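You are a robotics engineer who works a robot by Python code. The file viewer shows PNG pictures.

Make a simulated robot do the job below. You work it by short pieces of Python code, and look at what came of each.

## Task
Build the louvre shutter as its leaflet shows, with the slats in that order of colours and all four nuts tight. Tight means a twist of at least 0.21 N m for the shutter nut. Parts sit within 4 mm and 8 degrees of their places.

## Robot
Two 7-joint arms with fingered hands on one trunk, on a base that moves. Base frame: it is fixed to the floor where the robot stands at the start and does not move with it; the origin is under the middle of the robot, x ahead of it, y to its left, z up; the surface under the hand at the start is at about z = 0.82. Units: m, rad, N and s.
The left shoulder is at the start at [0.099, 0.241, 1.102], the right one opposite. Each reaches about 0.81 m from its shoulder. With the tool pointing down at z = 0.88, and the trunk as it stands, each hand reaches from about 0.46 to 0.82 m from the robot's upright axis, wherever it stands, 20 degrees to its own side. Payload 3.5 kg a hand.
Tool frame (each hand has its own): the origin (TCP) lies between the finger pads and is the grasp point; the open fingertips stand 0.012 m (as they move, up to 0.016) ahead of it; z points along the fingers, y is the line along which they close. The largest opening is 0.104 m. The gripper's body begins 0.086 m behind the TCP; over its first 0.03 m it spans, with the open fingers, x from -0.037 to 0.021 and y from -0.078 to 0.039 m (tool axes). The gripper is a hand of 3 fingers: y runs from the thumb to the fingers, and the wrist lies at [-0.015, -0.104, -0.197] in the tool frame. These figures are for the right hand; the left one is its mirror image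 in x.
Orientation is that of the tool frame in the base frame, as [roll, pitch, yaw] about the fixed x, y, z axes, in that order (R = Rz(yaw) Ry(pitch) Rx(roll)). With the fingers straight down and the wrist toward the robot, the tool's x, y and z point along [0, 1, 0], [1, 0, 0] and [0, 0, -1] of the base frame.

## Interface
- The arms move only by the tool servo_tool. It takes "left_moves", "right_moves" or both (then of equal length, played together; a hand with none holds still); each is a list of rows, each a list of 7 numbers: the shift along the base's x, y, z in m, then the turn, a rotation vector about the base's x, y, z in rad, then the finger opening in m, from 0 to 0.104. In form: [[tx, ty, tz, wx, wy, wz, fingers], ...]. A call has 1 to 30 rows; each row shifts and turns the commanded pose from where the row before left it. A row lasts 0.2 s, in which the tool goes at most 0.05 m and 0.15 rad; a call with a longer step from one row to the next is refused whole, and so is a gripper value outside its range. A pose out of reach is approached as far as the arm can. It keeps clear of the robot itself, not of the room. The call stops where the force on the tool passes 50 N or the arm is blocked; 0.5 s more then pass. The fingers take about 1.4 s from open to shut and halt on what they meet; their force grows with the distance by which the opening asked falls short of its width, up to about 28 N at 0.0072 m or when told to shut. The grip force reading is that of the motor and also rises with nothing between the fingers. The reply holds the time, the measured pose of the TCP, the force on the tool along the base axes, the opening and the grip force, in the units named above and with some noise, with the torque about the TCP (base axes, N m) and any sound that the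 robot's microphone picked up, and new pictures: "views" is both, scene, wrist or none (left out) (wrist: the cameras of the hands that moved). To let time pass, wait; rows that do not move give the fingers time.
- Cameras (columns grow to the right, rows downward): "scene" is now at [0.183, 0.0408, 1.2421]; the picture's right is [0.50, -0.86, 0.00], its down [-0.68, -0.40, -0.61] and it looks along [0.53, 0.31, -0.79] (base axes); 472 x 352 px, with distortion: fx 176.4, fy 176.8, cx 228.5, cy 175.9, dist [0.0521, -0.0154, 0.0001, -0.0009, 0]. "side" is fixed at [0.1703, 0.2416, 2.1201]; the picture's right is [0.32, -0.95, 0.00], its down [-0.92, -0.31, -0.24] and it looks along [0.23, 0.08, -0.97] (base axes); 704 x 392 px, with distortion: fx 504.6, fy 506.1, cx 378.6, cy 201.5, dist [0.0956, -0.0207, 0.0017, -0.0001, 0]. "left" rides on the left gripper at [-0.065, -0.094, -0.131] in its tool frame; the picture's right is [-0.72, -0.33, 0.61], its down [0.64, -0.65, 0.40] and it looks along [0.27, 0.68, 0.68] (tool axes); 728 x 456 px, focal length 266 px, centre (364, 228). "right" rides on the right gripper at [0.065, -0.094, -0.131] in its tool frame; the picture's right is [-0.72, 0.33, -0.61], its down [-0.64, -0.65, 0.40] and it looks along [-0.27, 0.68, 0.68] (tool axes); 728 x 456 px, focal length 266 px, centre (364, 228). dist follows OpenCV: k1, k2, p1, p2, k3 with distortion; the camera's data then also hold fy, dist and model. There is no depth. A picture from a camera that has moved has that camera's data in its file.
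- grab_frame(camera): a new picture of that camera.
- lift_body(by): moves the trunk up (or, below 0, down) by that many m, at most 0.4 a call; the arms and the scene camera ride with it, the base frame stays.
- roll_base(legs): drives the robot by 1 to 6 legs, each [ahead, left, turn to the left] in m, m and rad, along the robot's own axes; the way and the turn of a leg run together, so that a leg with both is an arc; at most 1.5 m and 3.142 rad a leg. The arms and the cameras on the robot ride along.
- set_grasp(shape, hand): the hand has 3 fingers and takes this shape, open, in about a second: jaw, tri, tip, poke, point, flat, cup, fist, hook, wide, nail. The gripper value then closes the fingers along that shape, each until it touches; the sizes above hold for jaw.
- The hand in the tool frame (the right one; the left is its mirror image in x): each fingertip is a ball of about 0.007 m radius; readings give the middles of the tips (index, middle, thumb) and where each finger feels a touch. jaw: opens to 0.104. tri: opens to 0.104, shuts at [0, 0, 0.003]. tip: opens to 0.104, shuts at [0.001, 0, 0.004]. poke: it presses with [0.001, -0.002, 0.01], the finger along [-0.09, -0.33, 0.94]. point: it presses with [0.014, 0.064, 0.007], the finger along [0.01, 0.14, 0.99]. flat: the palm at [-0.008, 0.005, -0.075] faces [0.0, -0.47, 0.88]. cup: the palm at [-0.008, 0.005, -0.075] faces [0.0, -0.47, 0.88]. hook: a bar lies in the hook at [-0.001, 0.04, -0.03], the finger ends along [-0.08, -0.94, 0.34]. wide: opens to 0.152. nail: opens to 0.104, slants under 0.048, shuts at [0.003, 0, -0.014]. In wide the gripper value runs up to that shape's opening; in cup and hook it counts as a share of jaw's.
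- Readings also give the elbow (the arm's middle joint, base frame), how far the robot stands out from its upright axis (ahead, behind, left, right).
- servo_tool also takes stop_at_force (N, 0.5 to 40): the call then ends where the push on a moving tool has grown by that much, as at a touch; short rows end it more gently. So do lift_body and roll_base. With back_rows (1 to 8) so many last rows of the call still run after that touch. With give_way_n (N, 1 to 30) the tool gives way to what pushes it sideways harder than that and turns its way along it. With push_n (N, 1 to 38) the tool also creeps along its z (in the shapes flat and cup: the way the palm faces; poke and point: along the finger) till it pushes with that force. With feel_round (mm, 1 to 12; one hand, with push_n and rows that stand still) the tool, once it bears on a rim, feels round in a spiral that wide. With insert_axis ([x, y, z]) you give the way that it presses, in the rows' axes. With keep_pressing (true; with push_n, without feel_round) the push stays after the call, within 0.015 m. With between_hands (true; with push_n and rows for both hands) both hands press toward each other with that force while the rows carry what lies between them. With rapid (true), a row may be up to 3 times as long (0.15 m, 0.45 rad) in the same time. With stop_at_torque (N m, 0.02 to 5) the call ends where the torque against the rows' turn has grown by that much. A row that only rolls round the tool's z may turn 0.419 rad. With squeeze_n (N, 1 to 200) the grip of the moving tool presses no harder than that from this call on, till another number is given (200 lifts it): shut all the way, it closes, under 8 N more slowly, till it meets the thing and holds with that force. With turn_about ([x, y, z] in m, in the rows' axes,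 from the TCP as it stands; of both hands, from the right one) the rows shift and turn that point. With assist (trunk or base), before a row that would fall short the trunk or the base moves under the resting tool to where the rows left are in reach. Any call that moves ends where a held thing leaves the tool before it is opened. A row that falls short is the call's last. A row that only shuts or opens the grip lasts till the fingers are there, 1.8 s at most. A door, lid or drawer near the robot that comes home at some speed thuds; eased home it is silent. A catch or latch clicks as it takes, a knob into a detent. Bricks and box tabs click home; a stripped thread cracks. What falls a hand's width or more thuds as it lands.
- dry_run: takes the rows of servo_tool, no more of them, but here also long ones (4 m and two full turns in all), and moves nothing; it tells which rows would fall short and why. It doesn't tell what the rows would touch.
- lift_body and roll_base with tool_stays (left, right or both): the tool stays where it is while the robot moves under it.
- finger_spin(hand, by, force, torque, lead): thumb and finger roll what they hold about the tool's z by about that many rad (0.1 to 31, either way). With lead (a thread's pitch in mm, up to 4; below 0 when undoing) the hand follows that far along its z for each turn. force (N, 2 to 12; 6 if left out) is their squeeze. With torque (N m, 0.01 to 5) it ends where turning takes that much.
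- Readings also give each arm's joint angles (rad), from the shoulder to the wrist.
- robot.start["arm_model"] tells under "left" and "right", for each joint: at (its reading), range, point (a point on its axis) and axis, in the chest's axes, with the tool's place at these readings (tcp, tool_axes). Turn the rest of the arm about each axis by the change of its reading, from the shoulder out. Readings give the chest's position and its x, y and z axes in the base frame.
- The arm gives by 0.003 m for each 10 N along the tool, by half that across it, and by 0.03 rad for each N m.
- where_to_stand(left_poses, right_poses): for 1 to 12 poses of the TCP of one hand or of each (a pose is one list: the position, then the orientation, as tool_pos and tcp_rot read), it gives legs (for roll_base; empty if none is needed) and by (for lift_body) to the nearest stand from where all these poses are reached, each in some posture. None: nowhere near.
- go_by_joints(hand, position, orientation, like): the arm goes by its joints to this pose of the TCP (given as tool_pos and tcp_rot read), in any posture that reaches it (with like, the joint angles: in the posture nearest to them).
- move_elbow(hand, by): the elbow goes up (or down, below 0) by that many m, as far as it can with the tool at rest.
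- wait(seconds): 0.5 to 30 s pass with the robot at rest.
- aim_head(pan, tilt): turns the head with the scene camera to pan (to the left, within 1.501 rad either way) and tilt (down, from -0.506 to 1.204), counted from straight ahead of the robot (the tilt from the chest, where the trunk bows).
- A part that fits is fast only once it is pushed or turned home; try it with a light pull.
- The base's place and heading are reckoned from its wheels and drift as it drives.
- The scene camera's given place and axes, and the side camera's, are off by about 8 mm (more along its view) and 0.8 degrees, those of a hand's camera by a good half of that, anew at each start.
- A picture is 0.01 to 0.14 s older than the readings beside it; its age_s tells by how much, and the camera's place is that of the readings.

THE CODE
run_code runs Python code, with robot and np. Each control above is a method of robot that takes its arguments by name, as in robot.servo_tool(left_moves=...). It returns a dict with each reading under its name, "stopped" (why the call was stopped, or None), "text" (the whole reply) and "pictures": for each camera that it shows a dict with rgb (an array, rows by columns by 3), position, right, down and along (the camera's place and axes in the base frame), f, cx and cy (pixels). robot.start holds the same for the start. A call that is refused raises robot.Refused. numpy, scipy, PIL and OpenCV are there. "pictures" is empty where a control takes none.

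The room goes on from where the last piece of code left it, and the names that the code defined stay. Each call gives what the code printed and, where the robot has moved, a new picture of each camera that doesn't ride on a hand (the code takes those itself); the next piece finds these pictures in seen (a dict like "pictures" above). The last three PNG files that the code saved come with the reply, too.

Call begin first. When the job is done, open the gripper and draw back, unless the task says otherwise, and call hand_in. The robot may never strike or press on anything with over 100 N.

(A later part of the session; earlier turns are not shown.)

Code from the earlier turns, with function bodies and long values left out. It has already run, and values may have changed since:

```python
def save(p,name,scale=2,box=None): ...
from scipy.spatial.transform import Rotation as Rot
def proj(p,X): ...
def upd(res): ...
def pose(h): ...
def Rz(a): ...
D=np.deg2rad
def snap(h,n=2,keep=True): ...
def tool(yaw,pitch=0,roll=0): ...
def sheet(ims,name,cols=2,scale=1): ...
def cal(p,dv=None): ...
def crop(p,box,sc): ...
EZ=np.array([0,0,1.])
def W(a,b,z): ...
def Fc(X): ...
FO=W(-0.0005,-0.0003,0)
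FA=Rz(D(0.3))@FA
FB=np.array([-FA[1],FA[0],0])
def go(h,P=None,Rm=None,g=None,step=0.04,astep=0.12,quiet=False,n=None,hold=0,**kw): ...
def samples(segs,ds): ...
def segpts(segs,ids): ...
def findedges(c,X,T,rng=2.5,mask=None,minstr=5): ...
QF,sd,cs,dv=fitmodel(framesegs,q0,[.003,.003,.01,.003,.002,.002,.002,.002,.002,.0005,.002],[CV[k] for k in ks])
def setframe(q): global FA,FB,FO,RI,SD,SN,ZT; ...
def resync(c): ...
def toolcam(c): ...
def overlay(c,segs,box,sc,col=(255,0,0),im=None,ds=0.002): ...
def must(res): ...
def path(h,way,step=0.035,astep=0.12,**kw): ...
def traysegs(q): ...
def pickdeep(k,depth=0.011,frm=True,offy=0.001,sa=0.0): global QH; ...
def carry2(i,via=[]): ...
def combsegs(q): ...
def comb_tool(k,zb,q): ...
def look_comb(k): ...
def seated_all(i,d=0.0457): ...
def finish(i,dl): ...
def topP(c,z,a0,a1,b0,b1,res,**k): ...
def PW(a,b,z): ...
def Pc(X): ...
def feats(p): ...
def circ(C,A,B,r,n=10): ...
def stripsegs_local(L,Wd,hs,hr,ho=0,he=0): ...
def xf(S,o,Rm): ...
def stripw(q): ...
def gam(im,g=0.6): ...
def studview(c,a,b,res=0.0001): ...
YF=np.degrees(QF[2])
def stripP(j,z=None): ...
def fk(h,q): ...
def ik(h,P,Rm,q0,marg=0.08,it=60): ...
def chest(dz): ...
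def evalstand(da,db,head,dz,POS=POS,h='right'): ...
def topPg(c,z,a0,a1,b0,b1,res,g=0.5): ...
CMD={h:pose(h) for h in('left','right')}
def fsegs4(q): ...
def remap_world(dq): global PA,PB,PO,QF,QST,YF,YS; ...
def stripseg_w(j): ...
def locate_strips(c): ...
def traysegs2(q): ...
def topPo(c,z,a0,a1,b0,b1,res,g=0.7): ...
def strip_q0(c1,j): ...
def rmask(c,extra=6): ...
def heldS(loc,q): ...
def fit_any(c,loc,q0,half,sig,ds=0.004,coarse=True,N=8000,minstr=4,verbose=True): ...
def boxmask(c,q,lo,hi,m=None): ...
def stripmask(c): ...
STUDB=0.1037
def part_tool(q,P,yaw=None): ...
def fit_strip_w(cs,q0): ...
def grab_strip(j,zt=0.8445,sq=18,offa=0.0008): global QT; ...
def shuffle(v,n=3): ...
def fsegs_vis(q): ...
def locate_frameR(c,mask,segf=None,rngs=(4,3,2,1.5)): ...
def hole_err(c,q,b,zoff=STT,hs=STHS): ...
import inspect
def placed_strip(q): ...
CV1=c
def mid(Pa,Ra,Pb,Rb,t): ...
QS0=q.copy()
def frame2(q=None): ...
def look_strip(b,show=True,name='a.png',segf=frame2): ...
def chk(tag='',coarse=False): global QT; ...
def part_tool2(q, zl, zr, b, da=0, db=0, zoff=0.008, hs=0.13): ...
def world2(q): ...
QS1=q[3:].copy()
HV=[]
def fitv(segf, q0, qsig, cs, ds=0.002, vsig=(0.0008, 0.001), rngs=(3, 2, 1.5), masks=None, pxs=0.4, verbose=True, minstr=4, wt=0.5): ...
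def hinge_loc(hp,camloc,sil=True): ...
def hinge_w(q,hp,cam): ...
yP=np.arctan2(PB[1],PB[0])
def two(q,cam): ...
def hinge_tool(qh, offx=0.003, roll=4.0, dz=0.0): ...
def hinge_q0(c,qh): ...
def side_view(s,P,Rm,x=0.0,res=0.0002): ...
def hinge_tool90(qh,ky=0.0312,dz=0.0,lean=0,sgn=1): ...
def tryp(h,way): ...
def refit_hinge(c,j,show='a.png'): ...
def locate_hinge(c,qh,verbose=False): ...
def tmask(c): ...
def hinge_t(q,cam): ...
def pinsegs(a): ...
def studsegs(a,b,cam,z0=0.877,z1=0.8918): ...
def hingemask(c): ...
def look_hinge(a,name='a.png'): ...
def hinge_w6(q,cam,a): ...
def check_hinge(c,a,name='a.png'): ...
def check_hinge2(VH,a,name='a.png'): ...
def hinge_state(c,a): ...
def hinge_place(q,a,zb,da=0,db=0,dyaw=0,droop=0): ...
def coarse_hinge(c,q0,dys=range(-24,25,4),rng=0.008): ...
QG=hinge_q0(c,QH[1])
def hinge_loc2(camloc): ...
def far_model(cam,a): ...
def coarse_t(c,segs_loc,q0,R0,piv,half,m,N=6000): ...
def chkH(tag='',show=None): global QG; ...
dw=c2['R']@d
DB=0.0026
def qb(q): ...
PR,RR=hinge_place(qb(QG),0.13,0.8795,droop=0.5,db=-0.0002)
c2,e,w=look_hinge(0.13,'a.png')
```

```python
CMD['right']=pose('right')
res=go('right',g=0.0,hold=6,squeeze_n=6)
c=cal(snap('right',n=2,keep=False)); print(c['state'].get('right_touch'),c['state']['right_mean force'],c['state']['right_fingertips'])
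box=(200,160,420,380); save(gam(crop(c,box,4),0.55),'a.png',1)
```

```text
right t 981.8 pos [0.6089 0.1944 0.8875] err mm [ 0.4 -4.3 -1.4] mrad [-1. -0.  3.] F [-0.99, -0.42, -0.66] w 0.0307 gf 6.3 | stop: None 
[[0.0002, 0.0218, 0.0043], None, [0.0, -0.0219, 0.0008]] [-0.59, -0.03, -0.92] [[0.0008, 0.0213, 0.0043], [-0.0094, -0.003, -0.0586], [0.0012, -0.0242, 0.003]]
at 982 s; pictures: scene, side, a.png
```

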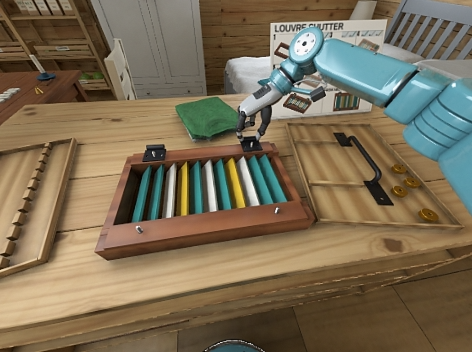

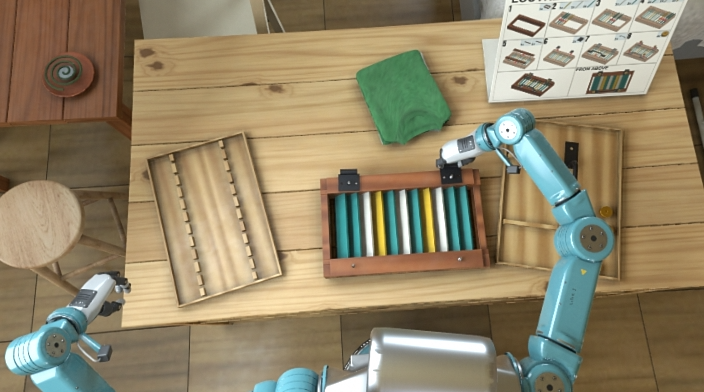

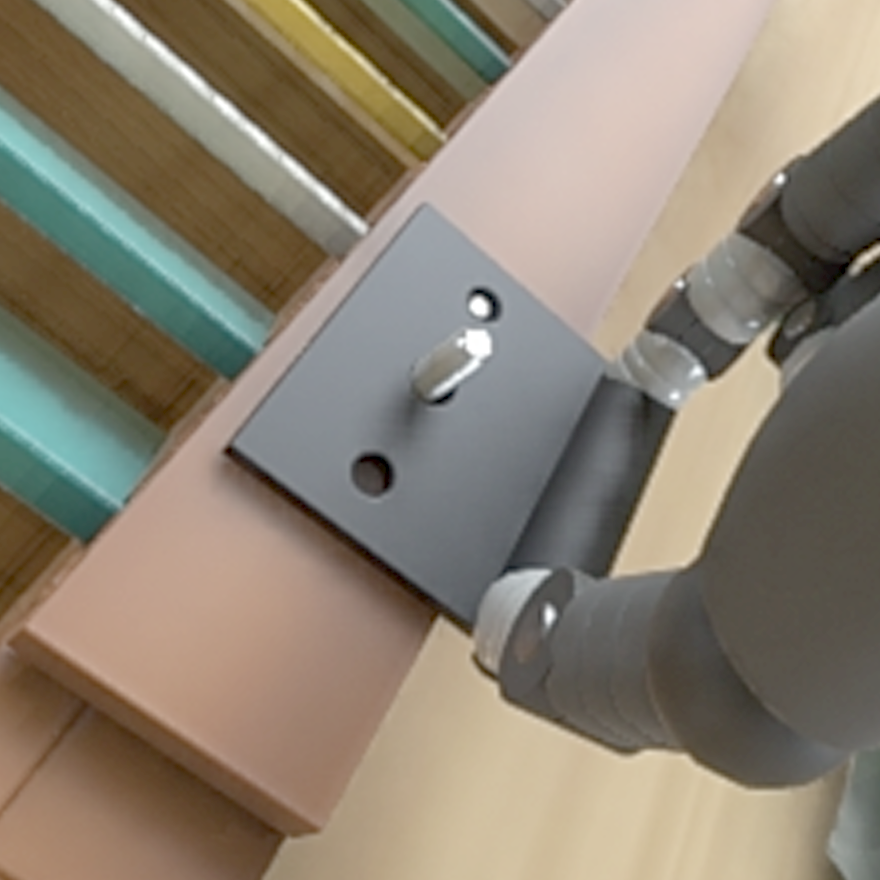

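```python
CMD['right']=pose('right')
res=go('right',CMD['right'][0]-0.0015*EZ,step=0.001,stop_at_force=2)
res=go('right',g=0.054,hold=3,squeeze_n=200)
res=go('right',CMD['right'][0]+0.035*EZ-0.005*FB,step=0.006)
V=[cal(snap('right',n=2,keep=False))]
for P,Rm in[(W(0.17,0.11,0.93),tool(YF+45)),(W(0.19,0.11,0.925),tool(YF-5)),(W(0.0,0.05,0.935),tool(YF)),(W(-0.07,0.11,0.93),tool(YF)),(W(-0.03,-0.09,0.935),tool(YF)),(W(0.05,-0.05,0.935),tool(YF+90))]:
    path('right',[(P,Rm)],step=0.03); V.append(cal(snap('right',n=2,keep=False)))
def frame_model(cam,studs=((-1,1),(1,1),(-1,-1),(1,-1))):
    La,Lb=QF[4],QF[5]; z=QF[3]
    S=[(W(-La,-Lb+.003,z),W(-La,Lb-.003,z)),(W(La,-Lb+.003,z),W(La,Lb-.003,z))]
    for qs,sg in((QS0,1),(QS1,-1)):
        o=W(qs[0],qs[1],0.875); Rs=Rz(D(YF)-np.pi/2+qs[3]); V_=lambda *a:np.array(a,float)
        L=[(V_(-.1868,-.019,0),V_(-.1868,.019,0)),(V_(.1868,-.019,0),V_(.1868,.019,0))]
        for e in(-1,1):
            for x0,x1 in(((-.183,-.162),(-.098,.098),(.162,.183)) if sg>0 else ((-.183,.183),)): L.append((V_(x0,e*.021,0),V_(x1,e*.021,0)))
        S+=xf(L,o,Rs)
    for ea,eb in studs: S+=studsegs(ea*0.13,eb*STUDB,cam,z0=0.881)
    return S
def moved(S,q):
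    O=W(0,0,0); Rm=Rz(q[2]); t=q[0]*FA+q[1]*FB
    return [(O+Rm@(a-O)+t,O+Rm@(b-O)+t) for a,b in S]
qf,sd,cs2,dv=fitv(lambda q,cam:moved(frame_model(cam),q),[0.003,0,-0.005],[.003,.003,.02],V,ds=0.004,rngs=(6,4,2.5,1.5),masks=[tmask(c) for c in V])
print(qf*1000,sd*1000); print((dv*1000).round(1))
sheet([overlay(c,moved(frame_model(c['position']),qf),(0,0,728,456),1,im=gam(crop(c,(0,0,728,456),1),0.7),col=(0,255,0),ds=0.008) for c in cs2[:6]],'a.png')
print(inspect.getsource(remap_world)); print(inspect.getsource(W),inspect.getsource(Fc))
```

```text
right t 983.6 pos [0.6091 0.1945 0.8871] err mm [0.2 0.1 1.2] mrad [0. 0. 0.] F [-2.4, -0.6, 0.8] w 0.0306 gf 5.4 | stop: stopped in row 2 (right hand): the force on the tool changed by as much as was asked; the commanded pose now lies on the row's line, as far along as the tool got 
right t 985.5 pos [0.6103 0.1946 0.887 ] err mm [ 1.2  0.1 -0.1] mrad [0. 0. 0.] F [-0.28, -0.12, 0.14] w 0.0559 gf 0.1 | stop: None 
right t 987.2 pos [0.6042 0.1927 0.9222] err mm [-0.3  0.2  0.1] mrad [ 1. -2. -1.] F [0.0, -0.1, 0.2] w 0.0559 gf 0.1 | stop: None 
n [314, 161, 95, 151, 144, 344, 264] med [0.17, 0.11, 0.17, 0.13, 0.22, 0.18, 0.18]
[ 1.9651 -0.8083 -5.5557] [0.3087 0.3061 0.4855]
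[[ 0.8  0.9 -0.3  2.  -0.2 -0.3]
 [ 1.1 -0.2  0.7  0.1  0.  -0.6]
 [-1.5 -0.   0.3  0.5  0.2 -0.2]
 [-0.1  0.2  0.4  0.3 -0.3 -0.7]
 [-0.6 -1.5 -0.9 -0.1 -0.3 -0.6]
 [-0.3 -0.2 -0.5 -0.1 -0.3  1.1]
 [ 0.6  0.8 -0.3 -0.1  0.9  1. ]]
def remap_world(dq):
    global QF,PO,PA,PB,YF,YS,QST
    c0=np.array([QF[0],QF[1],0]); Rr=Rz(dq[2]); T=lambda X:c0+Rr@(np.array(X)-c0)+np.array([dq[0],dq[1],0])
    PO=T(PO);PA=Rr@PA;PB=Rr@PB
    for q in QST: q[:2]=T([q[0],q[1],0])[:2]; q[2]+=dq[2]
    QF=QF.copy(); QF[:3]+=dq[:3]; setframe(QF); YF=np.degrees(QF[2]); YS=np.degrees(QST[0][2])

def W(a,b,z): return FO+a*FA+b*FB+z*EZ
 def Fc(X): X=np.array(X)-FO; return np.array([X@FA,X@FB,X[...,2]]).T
at 1003 s; pictures: scene, side, a.png
```

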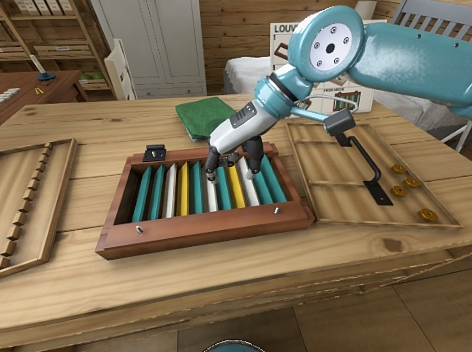

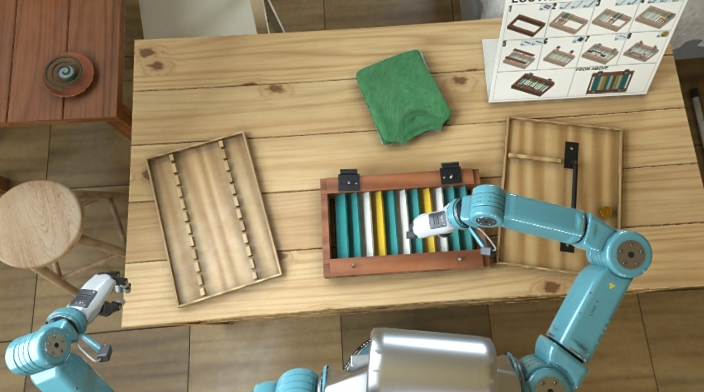

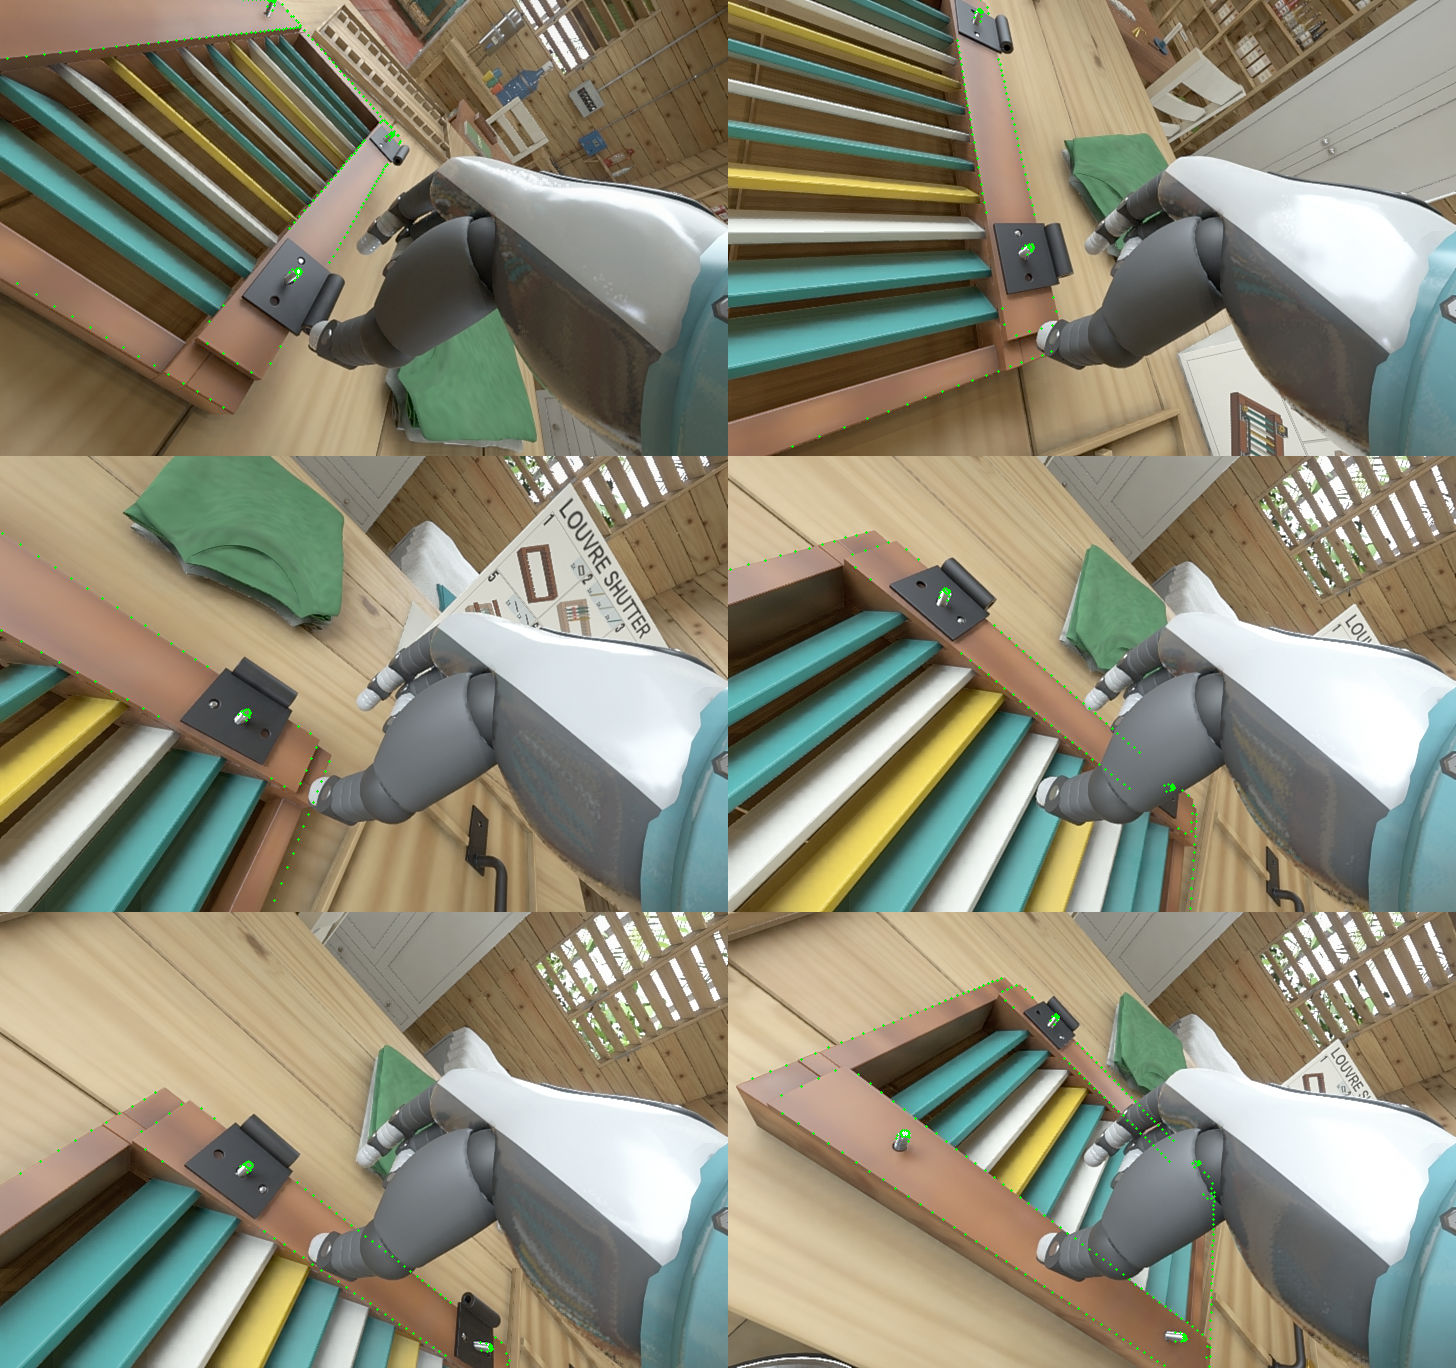

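```python
def move_frame(qf):
    global QF,YF
    t=qf[0]*FA+qf[1]*FB; QF=QF.copy(); QF[0]+=t[0]; QF[1]+=t[1]; QF[2]+=qf[2]; setframe(QF); YF=np.degrees(QF[2])
print(FO, QF[:3]); move_frame(qf); print(FO,YF)
def check_hinge2(VH,a,name='a.png'):
    q,sd,cs,dv=fitv(lambda q,cam:hinge_w6(q,cam,a)+frame_model(cam),[0,0,0.879,0,0,-0.02],[.001,.001,.0015,.04,.04,.05],VH,ds=0.002,vsig=(0.001,0.0012),rngs=(3,2,1.5),masks=[tmask(c) for c in VH])
    print((q*1000).round(1),(sd*1000).round(1)); ims=[]
    for c in cs:
        uv=proj(c,W(a,STUDB+0.008,0.878))[0]; box=(uv[0]-75,uv[1]-75,uv[0]+75,uv[1]+75)
        ims.append(overlay(c,hinge_w6(q,c['position'],a),box,3,im=gam(crop(c,box,3),0.55),ds=0.002))
    return q,ims
QHR,i1=check_hinge2(cs2[:3],0.13); QHL,i2=check_hinge2(cs2[3:5],-0.13); sheet(i1+i2,'a.png',cols=3)
sheet([gam(crop(HV[4],(0,120,240,310),3),0.5),gam(crop(HV[2],(60,100,300,290),3),0.5),gam(crop(HV[0],(200,150,440,340),3),0.5),gam(crop(CV1,(0,190,240,380),3),0.5)],'b.png')
```

```text
[0.4339 0.2647 0.    ] [0.4339 0.2647 0.4019]
[0.4339 0.2626 0.    ] 22.706976052798076
n [714, 455, 318] med [0.15, 0.16, 0.19]
[  0.4   0.4 878.8   7.3  -2.6  18.5] [0.1 0.1 0.2 6.7 6.5 3.1]
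n [428, 401] med [0.11, 0.16]
[ -0.4  -0.6 879.3  -6.1  -8.9 -43.7] [0.1 0.2 0.3 6.5 8.9 4.4]
at 1003 s; pictures: a.png, b.png
```

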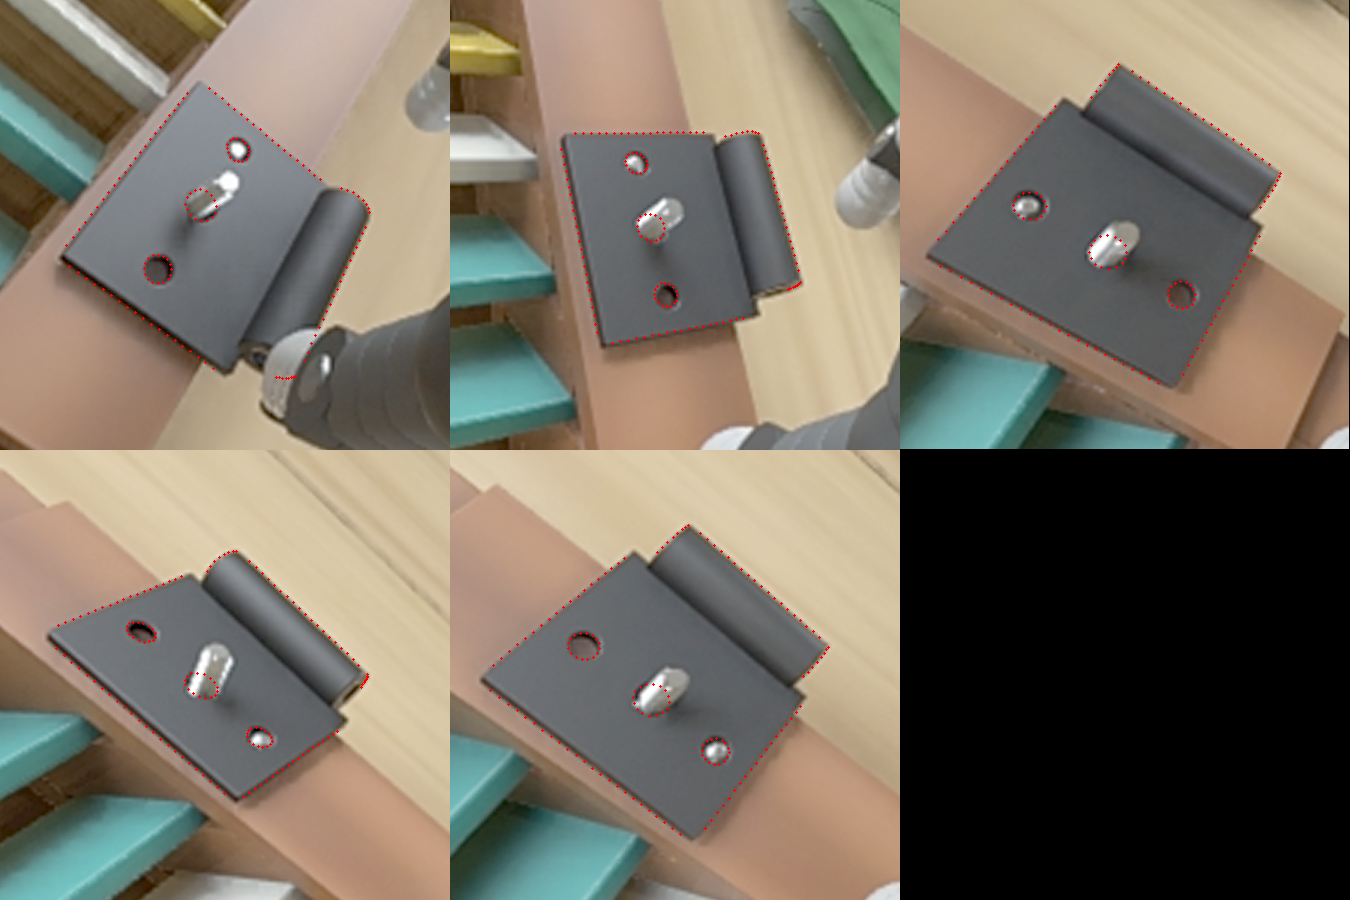

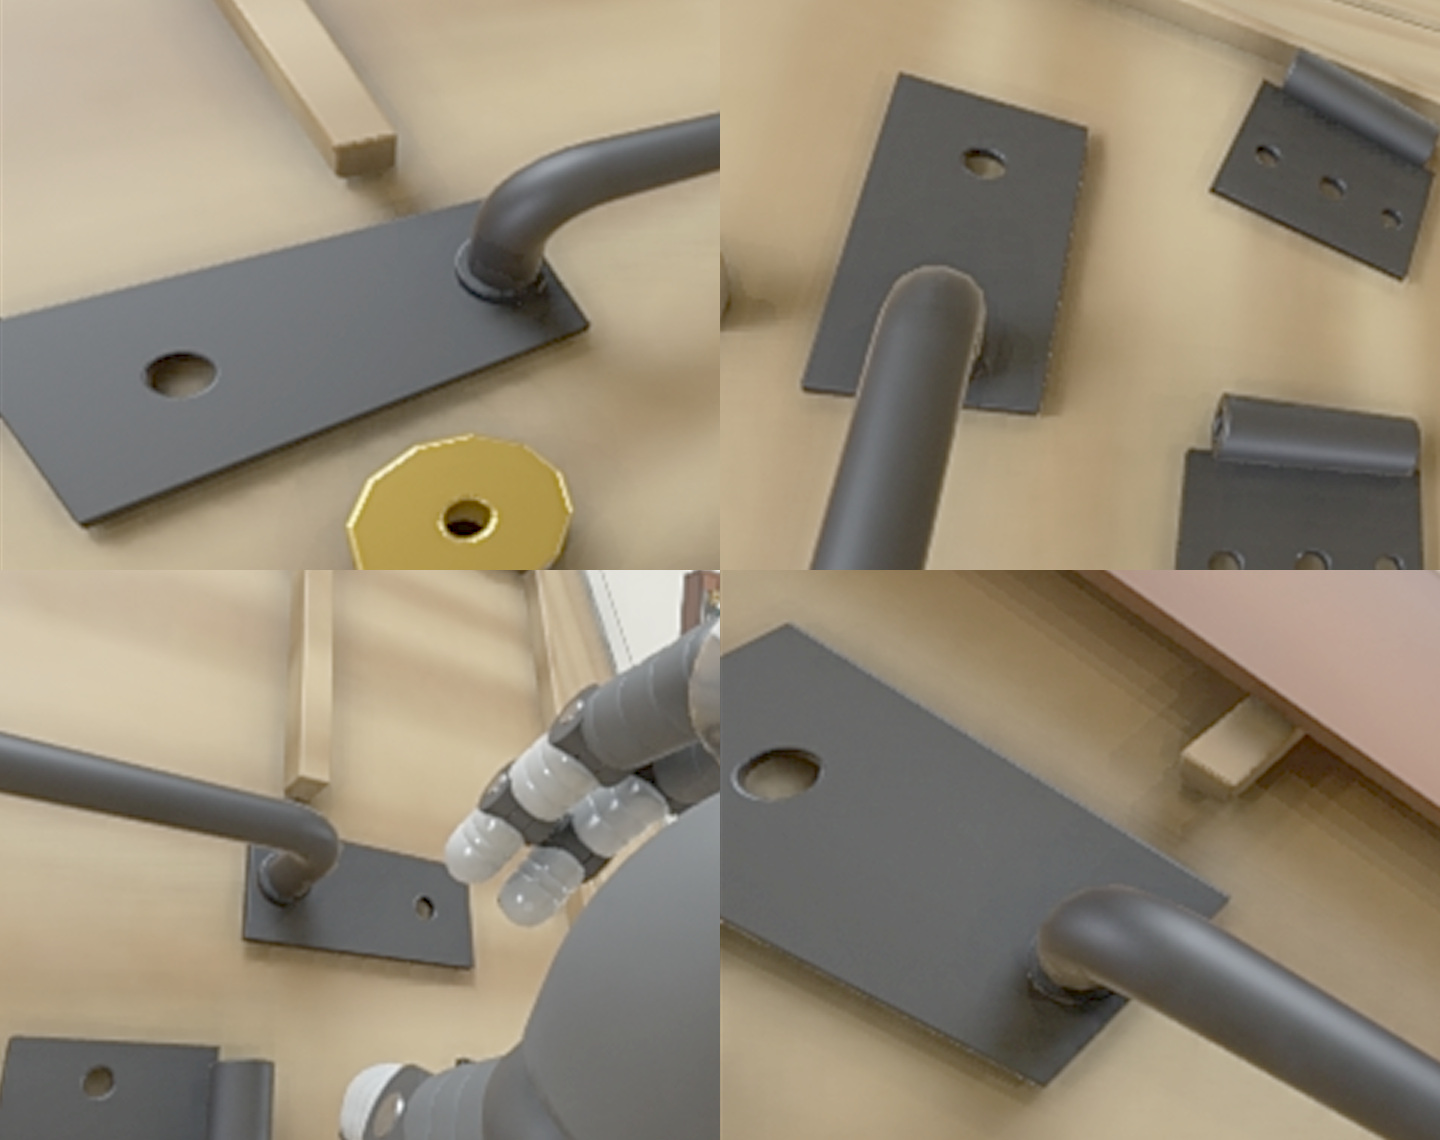

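```python
GP0=np.array([0.147,0.074,0.017,0.004,0.130,0.025,0.0058,0.0025])
def handle_loc(gp,cam,bar=True):
    La,Li,hw,r,hs,bz,br,th=gp; V_=lambda *a:np.array(a,float); X=V_(1,0,0);Y=V_(0,1,0); S=[]
    zz=lambda vis:-th if vis else 0
    for e in(-1,1):
        z=zz(e*cam[0]>La); S.append((V_(e*La,-hw+.002,z),V_(e*La,hw-.002,z)))
        z=zz(e*cam[0]<Li)
        for s in(-1,1):
            S.append((V_(e*Li,s*0.009,z),V_(e*Li,s*(hw-.001),z)))
            z2=zz(s*cam[1]>hw); S.append((V_(e*(Li+.002),s*hw,z2),V_(e*(La-.002),s*hw,z2)))
        S+=circ(V_(e*hs,0,0),X,Y,r,8)
    if bar:
        d=V_(cam[1],cam[2]-bz); L=np.linalg.norm(d); a0=np.arctan2(d[1],d[0]); da=np.arccos(br/L)
        for a in(a0-da,a0+da): S.append((V_(-0.06,br*np.cos(a),bz+br*np.sin(a)),V_(0.06,br*np.cos(a),bz+br*np.sin(a))))
    return S
def handle_w(q,gp,cam):
    o=np.array(q[:3]); Rm=Rz(q[3]); return xf(handle_loc(gp,Rm.T@(cam-o)),o,Rm)
q0=np.r_[PW(0.0592,0.0062,0.830),yP,GP0]
Vs=HV+[CV1]
q,sd,cs3,dv=fitv(lambda q,cam:handle_w(q[:4],q[4:],cam),q0,[.002,.002,.002,.02]+[.001]*5+[.003,.001,.001],Vs,ds=0.003,rngs=(6,4,2.5,1.5),masks=[tmask(c) for c in Vs])
print(Pc(q[:3])*1000,np.degrees(q[3]-yP),(q[4:]*1000).round(2),(sd*1000).round(2)); print((dv*1000).round(1))
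QD=q[:4].copy(); GP=q[4:].copy()
sheet([overlay(c,handle_w(QD,GP,c['position']),(0,0,728,456),1,im=gam(crop(c,(0,0,728,456),1),0.6),col=(255,0,0),ds=0.005) for c in cs3],'a.png')
```

```text
n [147, 125, 119, 64, 200, 140] med [0.09, 0.17, 0.14, 0.17, 0.16, 0.15]
[ 58.5718   6.0779 830.1505] -0.013872052722190829 [147.67  74.09  16.76   3.8  129.84  32.53   5.79   3.06] [0.36 0.37 0.75 0.59 0.47 0.29 0.08 0.06 0.41 0.24 0.03 0.42]
[[ 0.8  0.5  0.3  0.  -0.2 -0.1]
 [-0.2 -0.4 -0.1 -0.3  0.2 -0.5]
 [-0.6  0.5 -1.3 -0.3 -0.1 -0.3]
 [-0.1 -0.6  0.8  0.1  0.1  0.1]
 [ 0.3  0.3 -0.2  0.4 -0.3  0.7]
 [-0.1 -0.5  0.5 -0.5  0.   0.2]]
at 1003 s; pictures: a.png
```

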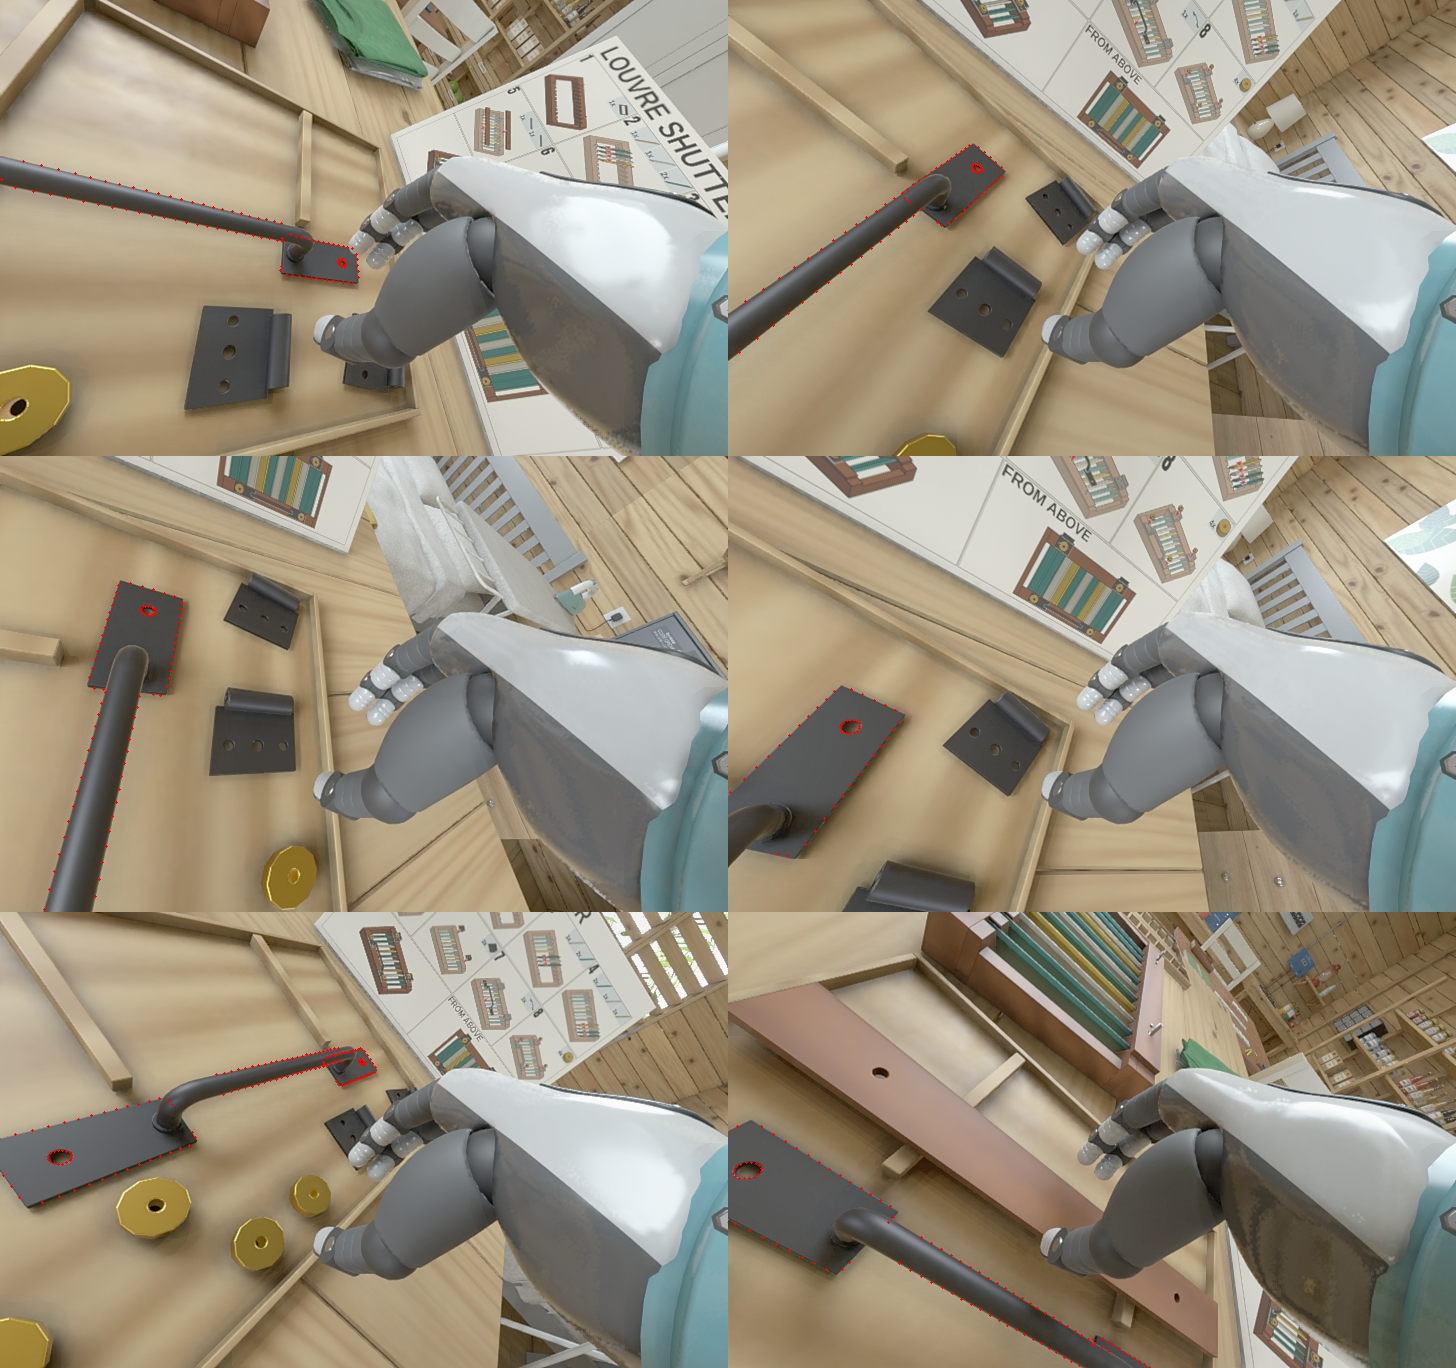

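```python
Rd=tool(np.degrees(QD[3])+90)
Pd=QD[:3]+(GP[5]+0.0015)*EZ+Rd@np.array([0.001,0.0003,0])
path('right',[(W(0.2,-0.04,0.95),tool(YF+85)),(Pd+0.07*EZ,Rd)],step=0.035)
r=upd(robot.set_grasp(shape='jaw',hand='right')); r=go('right',g=0.022,hold=3,quiet=True)
def locate_handle(c,verbose=False):
    q,sd,cs,dv=fitv(lambda q,cam:handle_w(QD,GP,cam),[0],[1],[c],ds=0.003,vsig=(0.0012,0.0012),rngs=(4,3,2,1.5),verbose=verbose,masks=[tmask(c)]); return cs[0],dv[0]
res=go('right',Pd+0.02*EZ,Rd,step=0.01)
c,dv=locate_handle(cal(snap('right',keep=False)),True); print(dv*1000,resync(c))
res=go('right',Pd,Rd,step=0.003,stop_at_force=2)
c,dv=locate_handle(cal(snap('right',keep=False)),True); print(dv*1000,resync(c),(Pc(c['tcp'])-Pc(Pd))*1000,c['state']['right_mean force'],c['state'].get('right_touch'))
box=(0,0,728,456); save(overlay(c,handle_w(QD,GP,c['position']),box,2,im=gam(crop(c,box,2),0.6),ds=0.003),'a.png',1)
```

```text
right t 1011.4 pos [ 0.6481 -0.1231  0.8831] err mm [ 0.9 -0.3 -1.1] mrad [-3. -1. -1.] F [-0.2, 0.7, -1.0] w 0.0211 gf 0.1 | stop: None 
n [145] med [0.07]
[ 1.4382  0.4419 -0.8808  0.1068 -0.745   0.8878] (array([ 1.7,  0.6, -1.9]), array([-2.9, -3.7, -1.4]))
right t 1013.7 pos [ 0.6472 -0.1223  0.8641] err mm [ 0.   0.5 -0.1] mrad [ 5. -0.  1.] F [0.2, 0.3, 0.2] w 0.0211 gf 0.1 | stop: None 
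n [155] med [0.09]
[ 1.9223  0.372  -0.284   0.0581 -0.7843 -0.0938] (array([ 0.7,  1. , -0.2]), array([ 5.6, -0.7, -1.1])) [-0.8097  0.8619 -0.2204] [-0.24, 0.21, -0.06] None
at 1014 s; pictures: scene, side, a.png
```

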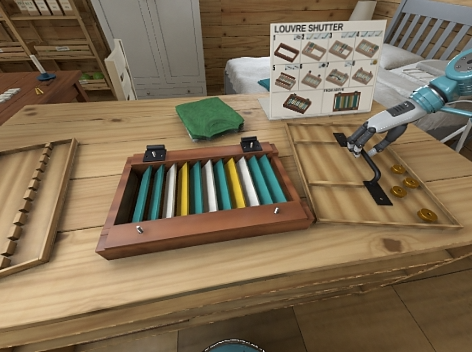

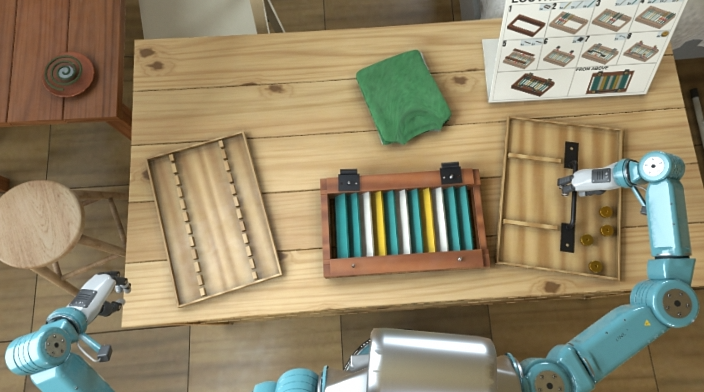

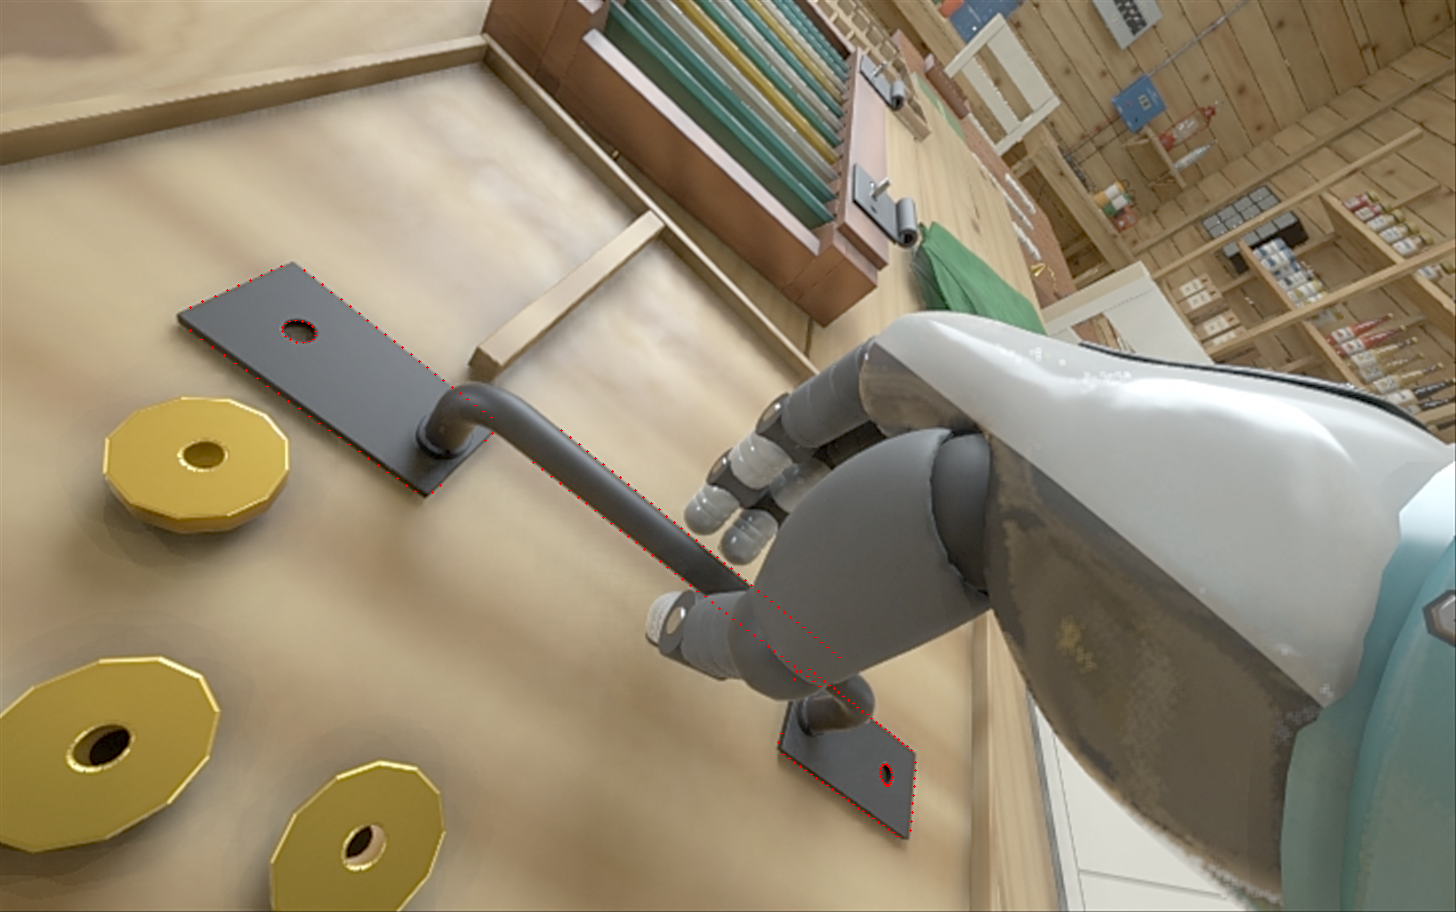

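```python
NV=[c]
RD0=c['R'].T@Rz(QD[3]); RD0=np.array([[-1,0,0],[0,1,0],[0,0,-1.]]); print((c['R'].T@Rz(QD[3])).round(2))
def handle_t(q,cam):
    o=np.array(q[:3]); Rm=Rot.from_rotvec(q[3:6]).as_matrix()@RD0
    return xf(handle_loc(GP,Rm.T@(cam-o)),o,Rm)
QA=np.r_[c['R'].T@(QD[:3]-c['tcp']),Rot.from_matrix(c['R'].T@Rz(QD[3])@RD0.T).as_rotvec()]; print(QA*1000)
def chkD(tag='',show=None,coarse=False):
    global QA
    c=cal(snap('right',n=1,keep=False)); ct=toolcam(c); m=tmask(c)
    def score(q):
        S=handle_t(q,ct['position']); X,T=segpts(S,samples(S,0.003)); o=findedges(ct,X,T,1.0,m,6); return (o[0]*np.minimum(o[3],30)).sum()
    cam=(Rot.from_rotvec(QA[3:]).as_matrix()@RD0).T@(ct['position']-QA[:3])
    qc=coarse_t(c,handle_loc(GP,cam),QA,RD0,np.array([0,0,GP[5]]),[.002,.0015,.003,.12,.06,.08],m,N=5000)
    cands=[]
    for q0 in(QA,qc):
        q,sd,_,_=fitv(handle_t,q0,[.002,.002,.002,.04,.03,.03],[ct],ds=0.003,vsig=(1e-6,1e-6),rngs=(2.5,2,1.5),masks=[m],verbose=False); cands.append((score(q),q))
    sc,QA=max(cands,key=lambda t:t[0]); bar=QA[:3]+Rot.from_rotvec(QA[3:]).as_matrix()@RD0@np.array([0,0,GP[5]])
    s=c['state']; print(tag,s['t'],(QA*1000).round(1),'bar',(bar*1000).round(1),int(sc),s['right_gripper_width'],s['right_finger_force'],s['right_mean force'],s.get('right_touch'))
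    if show:
        box=(0,0,728,456); save(overlay(ct,handle_t(QA,ct['position']),box,2,im=gam(crop(c,box,2),0.6),ds=0.003),show,1)
    return c
res=must(go('right',g=0.0,hold=4,squeeze_n=200)); print(res['right_fingertips'])
c=chkD('grip')
if c['state']['right_finger_force']>10:
    res=go('right',CMD['right'][0]+0.008*EZ,step=0.0015)
    for i in range(3): c=chkD('up','a.png')
```

```text
[[-1.    0.   -0.  ]
 [ 0.    1.    0.01]
 [ 0.    0.01 -1.  ]]
[-0.079  -1.2918 33.8079  5.3811  1.795  -1.1415]
right t 1016.6 pos [ 0.6468 -0.1231  0.8636] err mm [-1.  -1.2 -0.4] mrad [-1.  1.  0.] F [-0.02, -0.12, -0.06] w 0.0051 gf 28.0 | stop: None 
[[0.0059, 0.0104, 0.0044], [-0.0101, 0.0103, 0.0041], [-0.0001, -0.0104, 0.0029]]
grip 1017.1 [ 0.6 -0.5 33.   8.7  6.5 11.3] bar [ 0.4 -0.2  0.4] 3653 0.0051 28.0 [0.0, 0.06, -0.4] [[0.0066, 0.006, 0.0031], [-0.0108, 0.0071, 0.0027], [0.0002, -0.0059, 0.0023]]
right t 1018.6 pos [ 0.6447 -0.1218  0.8726] err mm [-3.1  0.1  0.6] mrad [-1.  1.  0.] F [-0.4, 0.1, -2.9] w 0.0051 gf 28.2 | stop: None 
up 1019.1 [ 0.6 -0.4 33.   8.4  5.6 11.1] bar [ 0.5 -0.2  0.5] 3407 0.0051 27.7 [-0.13, -0.23, -1.58] [[0.0059, 0.0062, 0.003], [-0.0109, 0.0056, 0.0033], [-0.0003, -0.0062, 0.0024]]
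up 1019.6 [ 0.6 -0.5 33.   8.8  5.6 11.2] bar [ 0.5 -0.2  0.5] 3311 0.0051 28.3 [0.16, 0.23, -2.03] [[0.006, 0.006, 0.0032], [-0.0107, 0.006, 0.0034], [0.0005, -0.0062, 0.002]]
up 1020.1 [ 0.6 -0.5 33.   8.8  5.6 11.2] bar [ 0.5 -0.2  0.5] 3311 0.0051 28.0 [-0.11, 0.14, -1.74] [[0.0058, 0.0069, 0.003], [-0.011, 0.006, 0.0034], [0.0001, -0.0069, 0.0026]]
at 1020 s; pictures: scene, side, a.png
```

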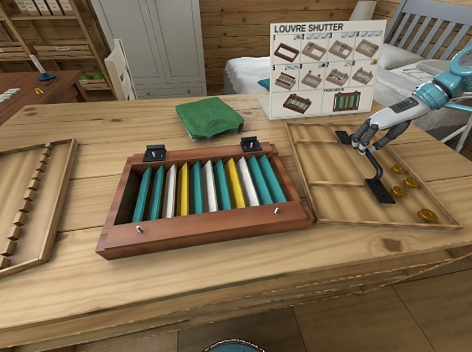

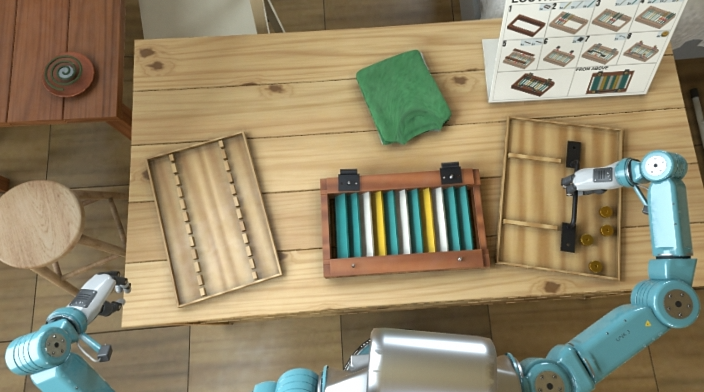

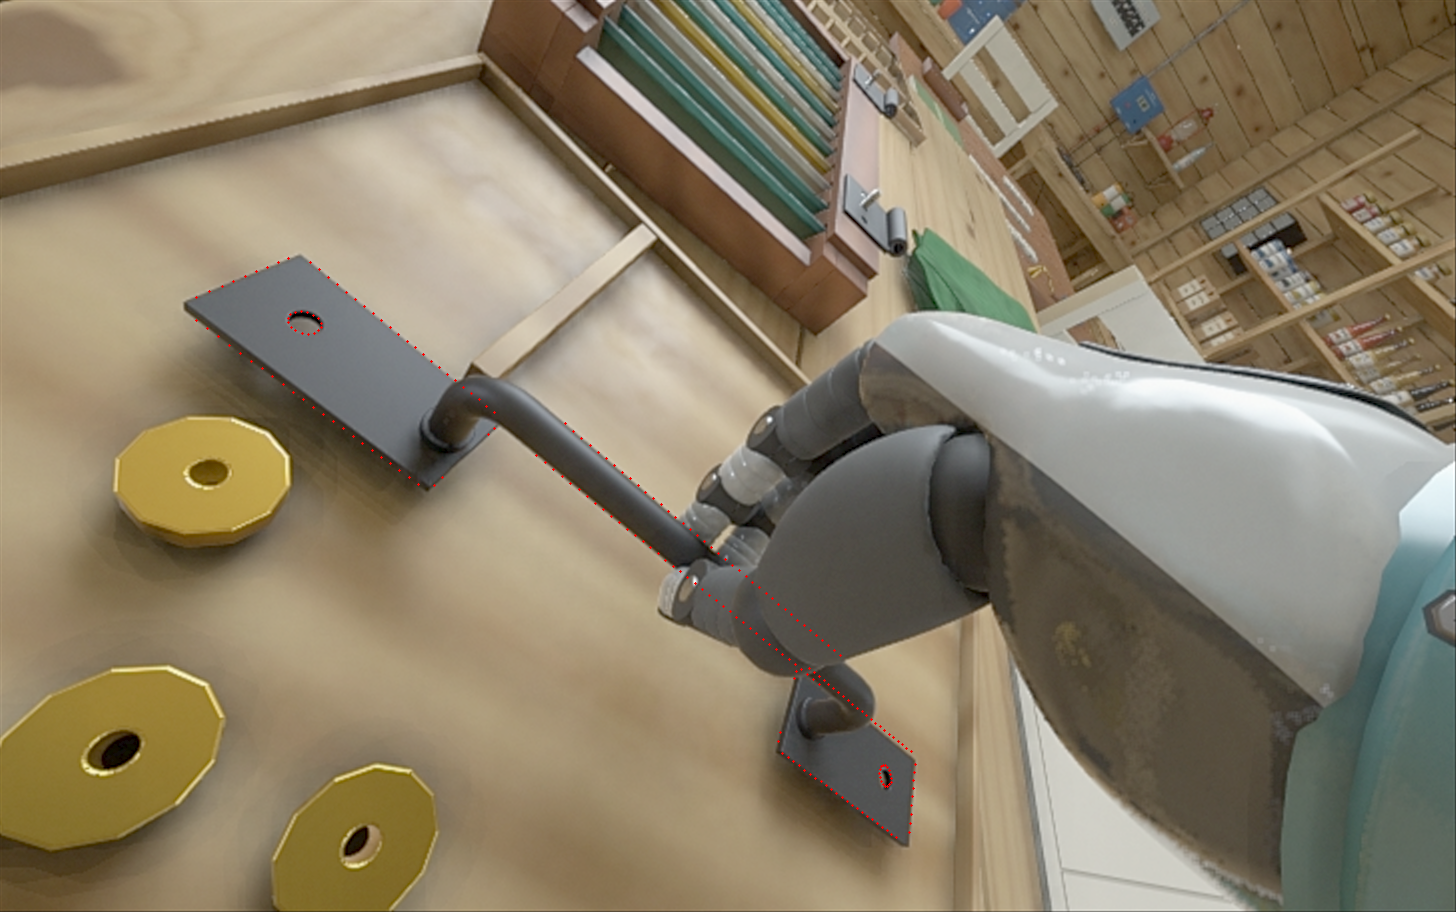

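```python
def handle_tool(q,zl,zr,da=0,db=0):
    Rh=Rot.from_rotvec(q[3:6]).as_matrix()@RD0; th=np.arctan2(zr-zl,0.26)
    Rw=Rot.from_rotvec(-FB*th).as_matrix()@Rz(D(YF)-np.pi/2); Rm=Rw@Rh.T
    return W(da,-STUDB+db,0.893+(zl+zr)/2)+0.003*Rw[:,2]-Rm@np.array(q[:3]),Rm
def handle_err(c,q):
    o=c['tcp']+c['R']@q[:3]; Rw=c['R']@Rot.from_rotvec(q[3:6]).as_matrix()@RD0
    return np.array([Fc(o+Rw@np.array([e*0.13,0,-0.003]))-[e*0.13,-STUDB,0.893] for e in(-1,1)])*1000
P2,R2=handle_tool(QA,0.016,0.016); P1=CMD['right'][0]*[1,1,0]+0.945*EZ; R1=CMD['right'][1]
way=[(P1,R1),mid(P1,R1,P2,R2,0.5),(P2,R2),(P2-0.035*EZ,R2)]
ok=tryp('right',way); print(ok,P2)
if ok[0]:
    must(go('right',CMD['right'][0]+0.025*EZ,step=0.004,quiet=True)); c=chkD('25')
    must(go('right',P1,R1,step=0.007,quiet=True)); c=chkD('up')
    must(go('right',*way[1],step=0.008,astep=0.035,quiet=True)); c=chkD('mid')
    must(go('right',P2,R2,step=0.008,astep=0.035)); c=chkD('over','a.png')
```

```text
(True, '') [0.3386 0.2222 0.945 ]
25 1023.1 [ 0.5 -1.3 32.8 22.3  7.1 16.6] bar [ 0.3 -0.6  0.3] 4671 0.0051 27.9 [-0.03, -0.21, -1.81] [[0.0054, 0.0064, 0.0026], [-0.0114, 0.0057, 0.0027], [-0.0005, -0.0052, 0.0023]]
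up 1025.3 [  0.9  -1.2  32.8  15.5  12.2 -19.9] bar [ 0.5 -0.7  0.3] 4369 0.0053 28.0 [0.22, 0.05, -1.98] [[0.0062, 0.0062, 0.0025], [-0.0086, 0.0058, 0.0028], [0.0003, -0.0058, 0.0017]]
mid 1031.9 [ 0.5 -1.2 32.3 11.9  5.3 19.6] bar [ 0.3 -0.8 -0.2] 4449 0.0053 28.0 [0.1, -0.2, -2.35] [[0.0072, 0.0064, 0.0029], [-0.0096, 0.005, 0.0033], [0.001, -0.006, 0.0019]]
right t 1038.2 pos [0.3393 0.2184 0.9469] err mm [ 0.7 -3.8  1.9] mrad [-4. -4.  6.] F [0.4, -0.2, -2.4] w 0.0055 gf 27.4 | stop: None 
over 1038.7 [ 0.4 -0.5 32.  -3.2  9.  13.9] bar [ 0.1 -0.6 -0.5] 3783 0.0055 28.0 [0.14, -0.11, -1.83] [[0.0062, 0.0063, 0.0018], [-0.0098, 0.0051, 0.0013], [-0.0001, -0.0065, 0.0015]]
at 1039 s; pictures: scene, side, a.png
```

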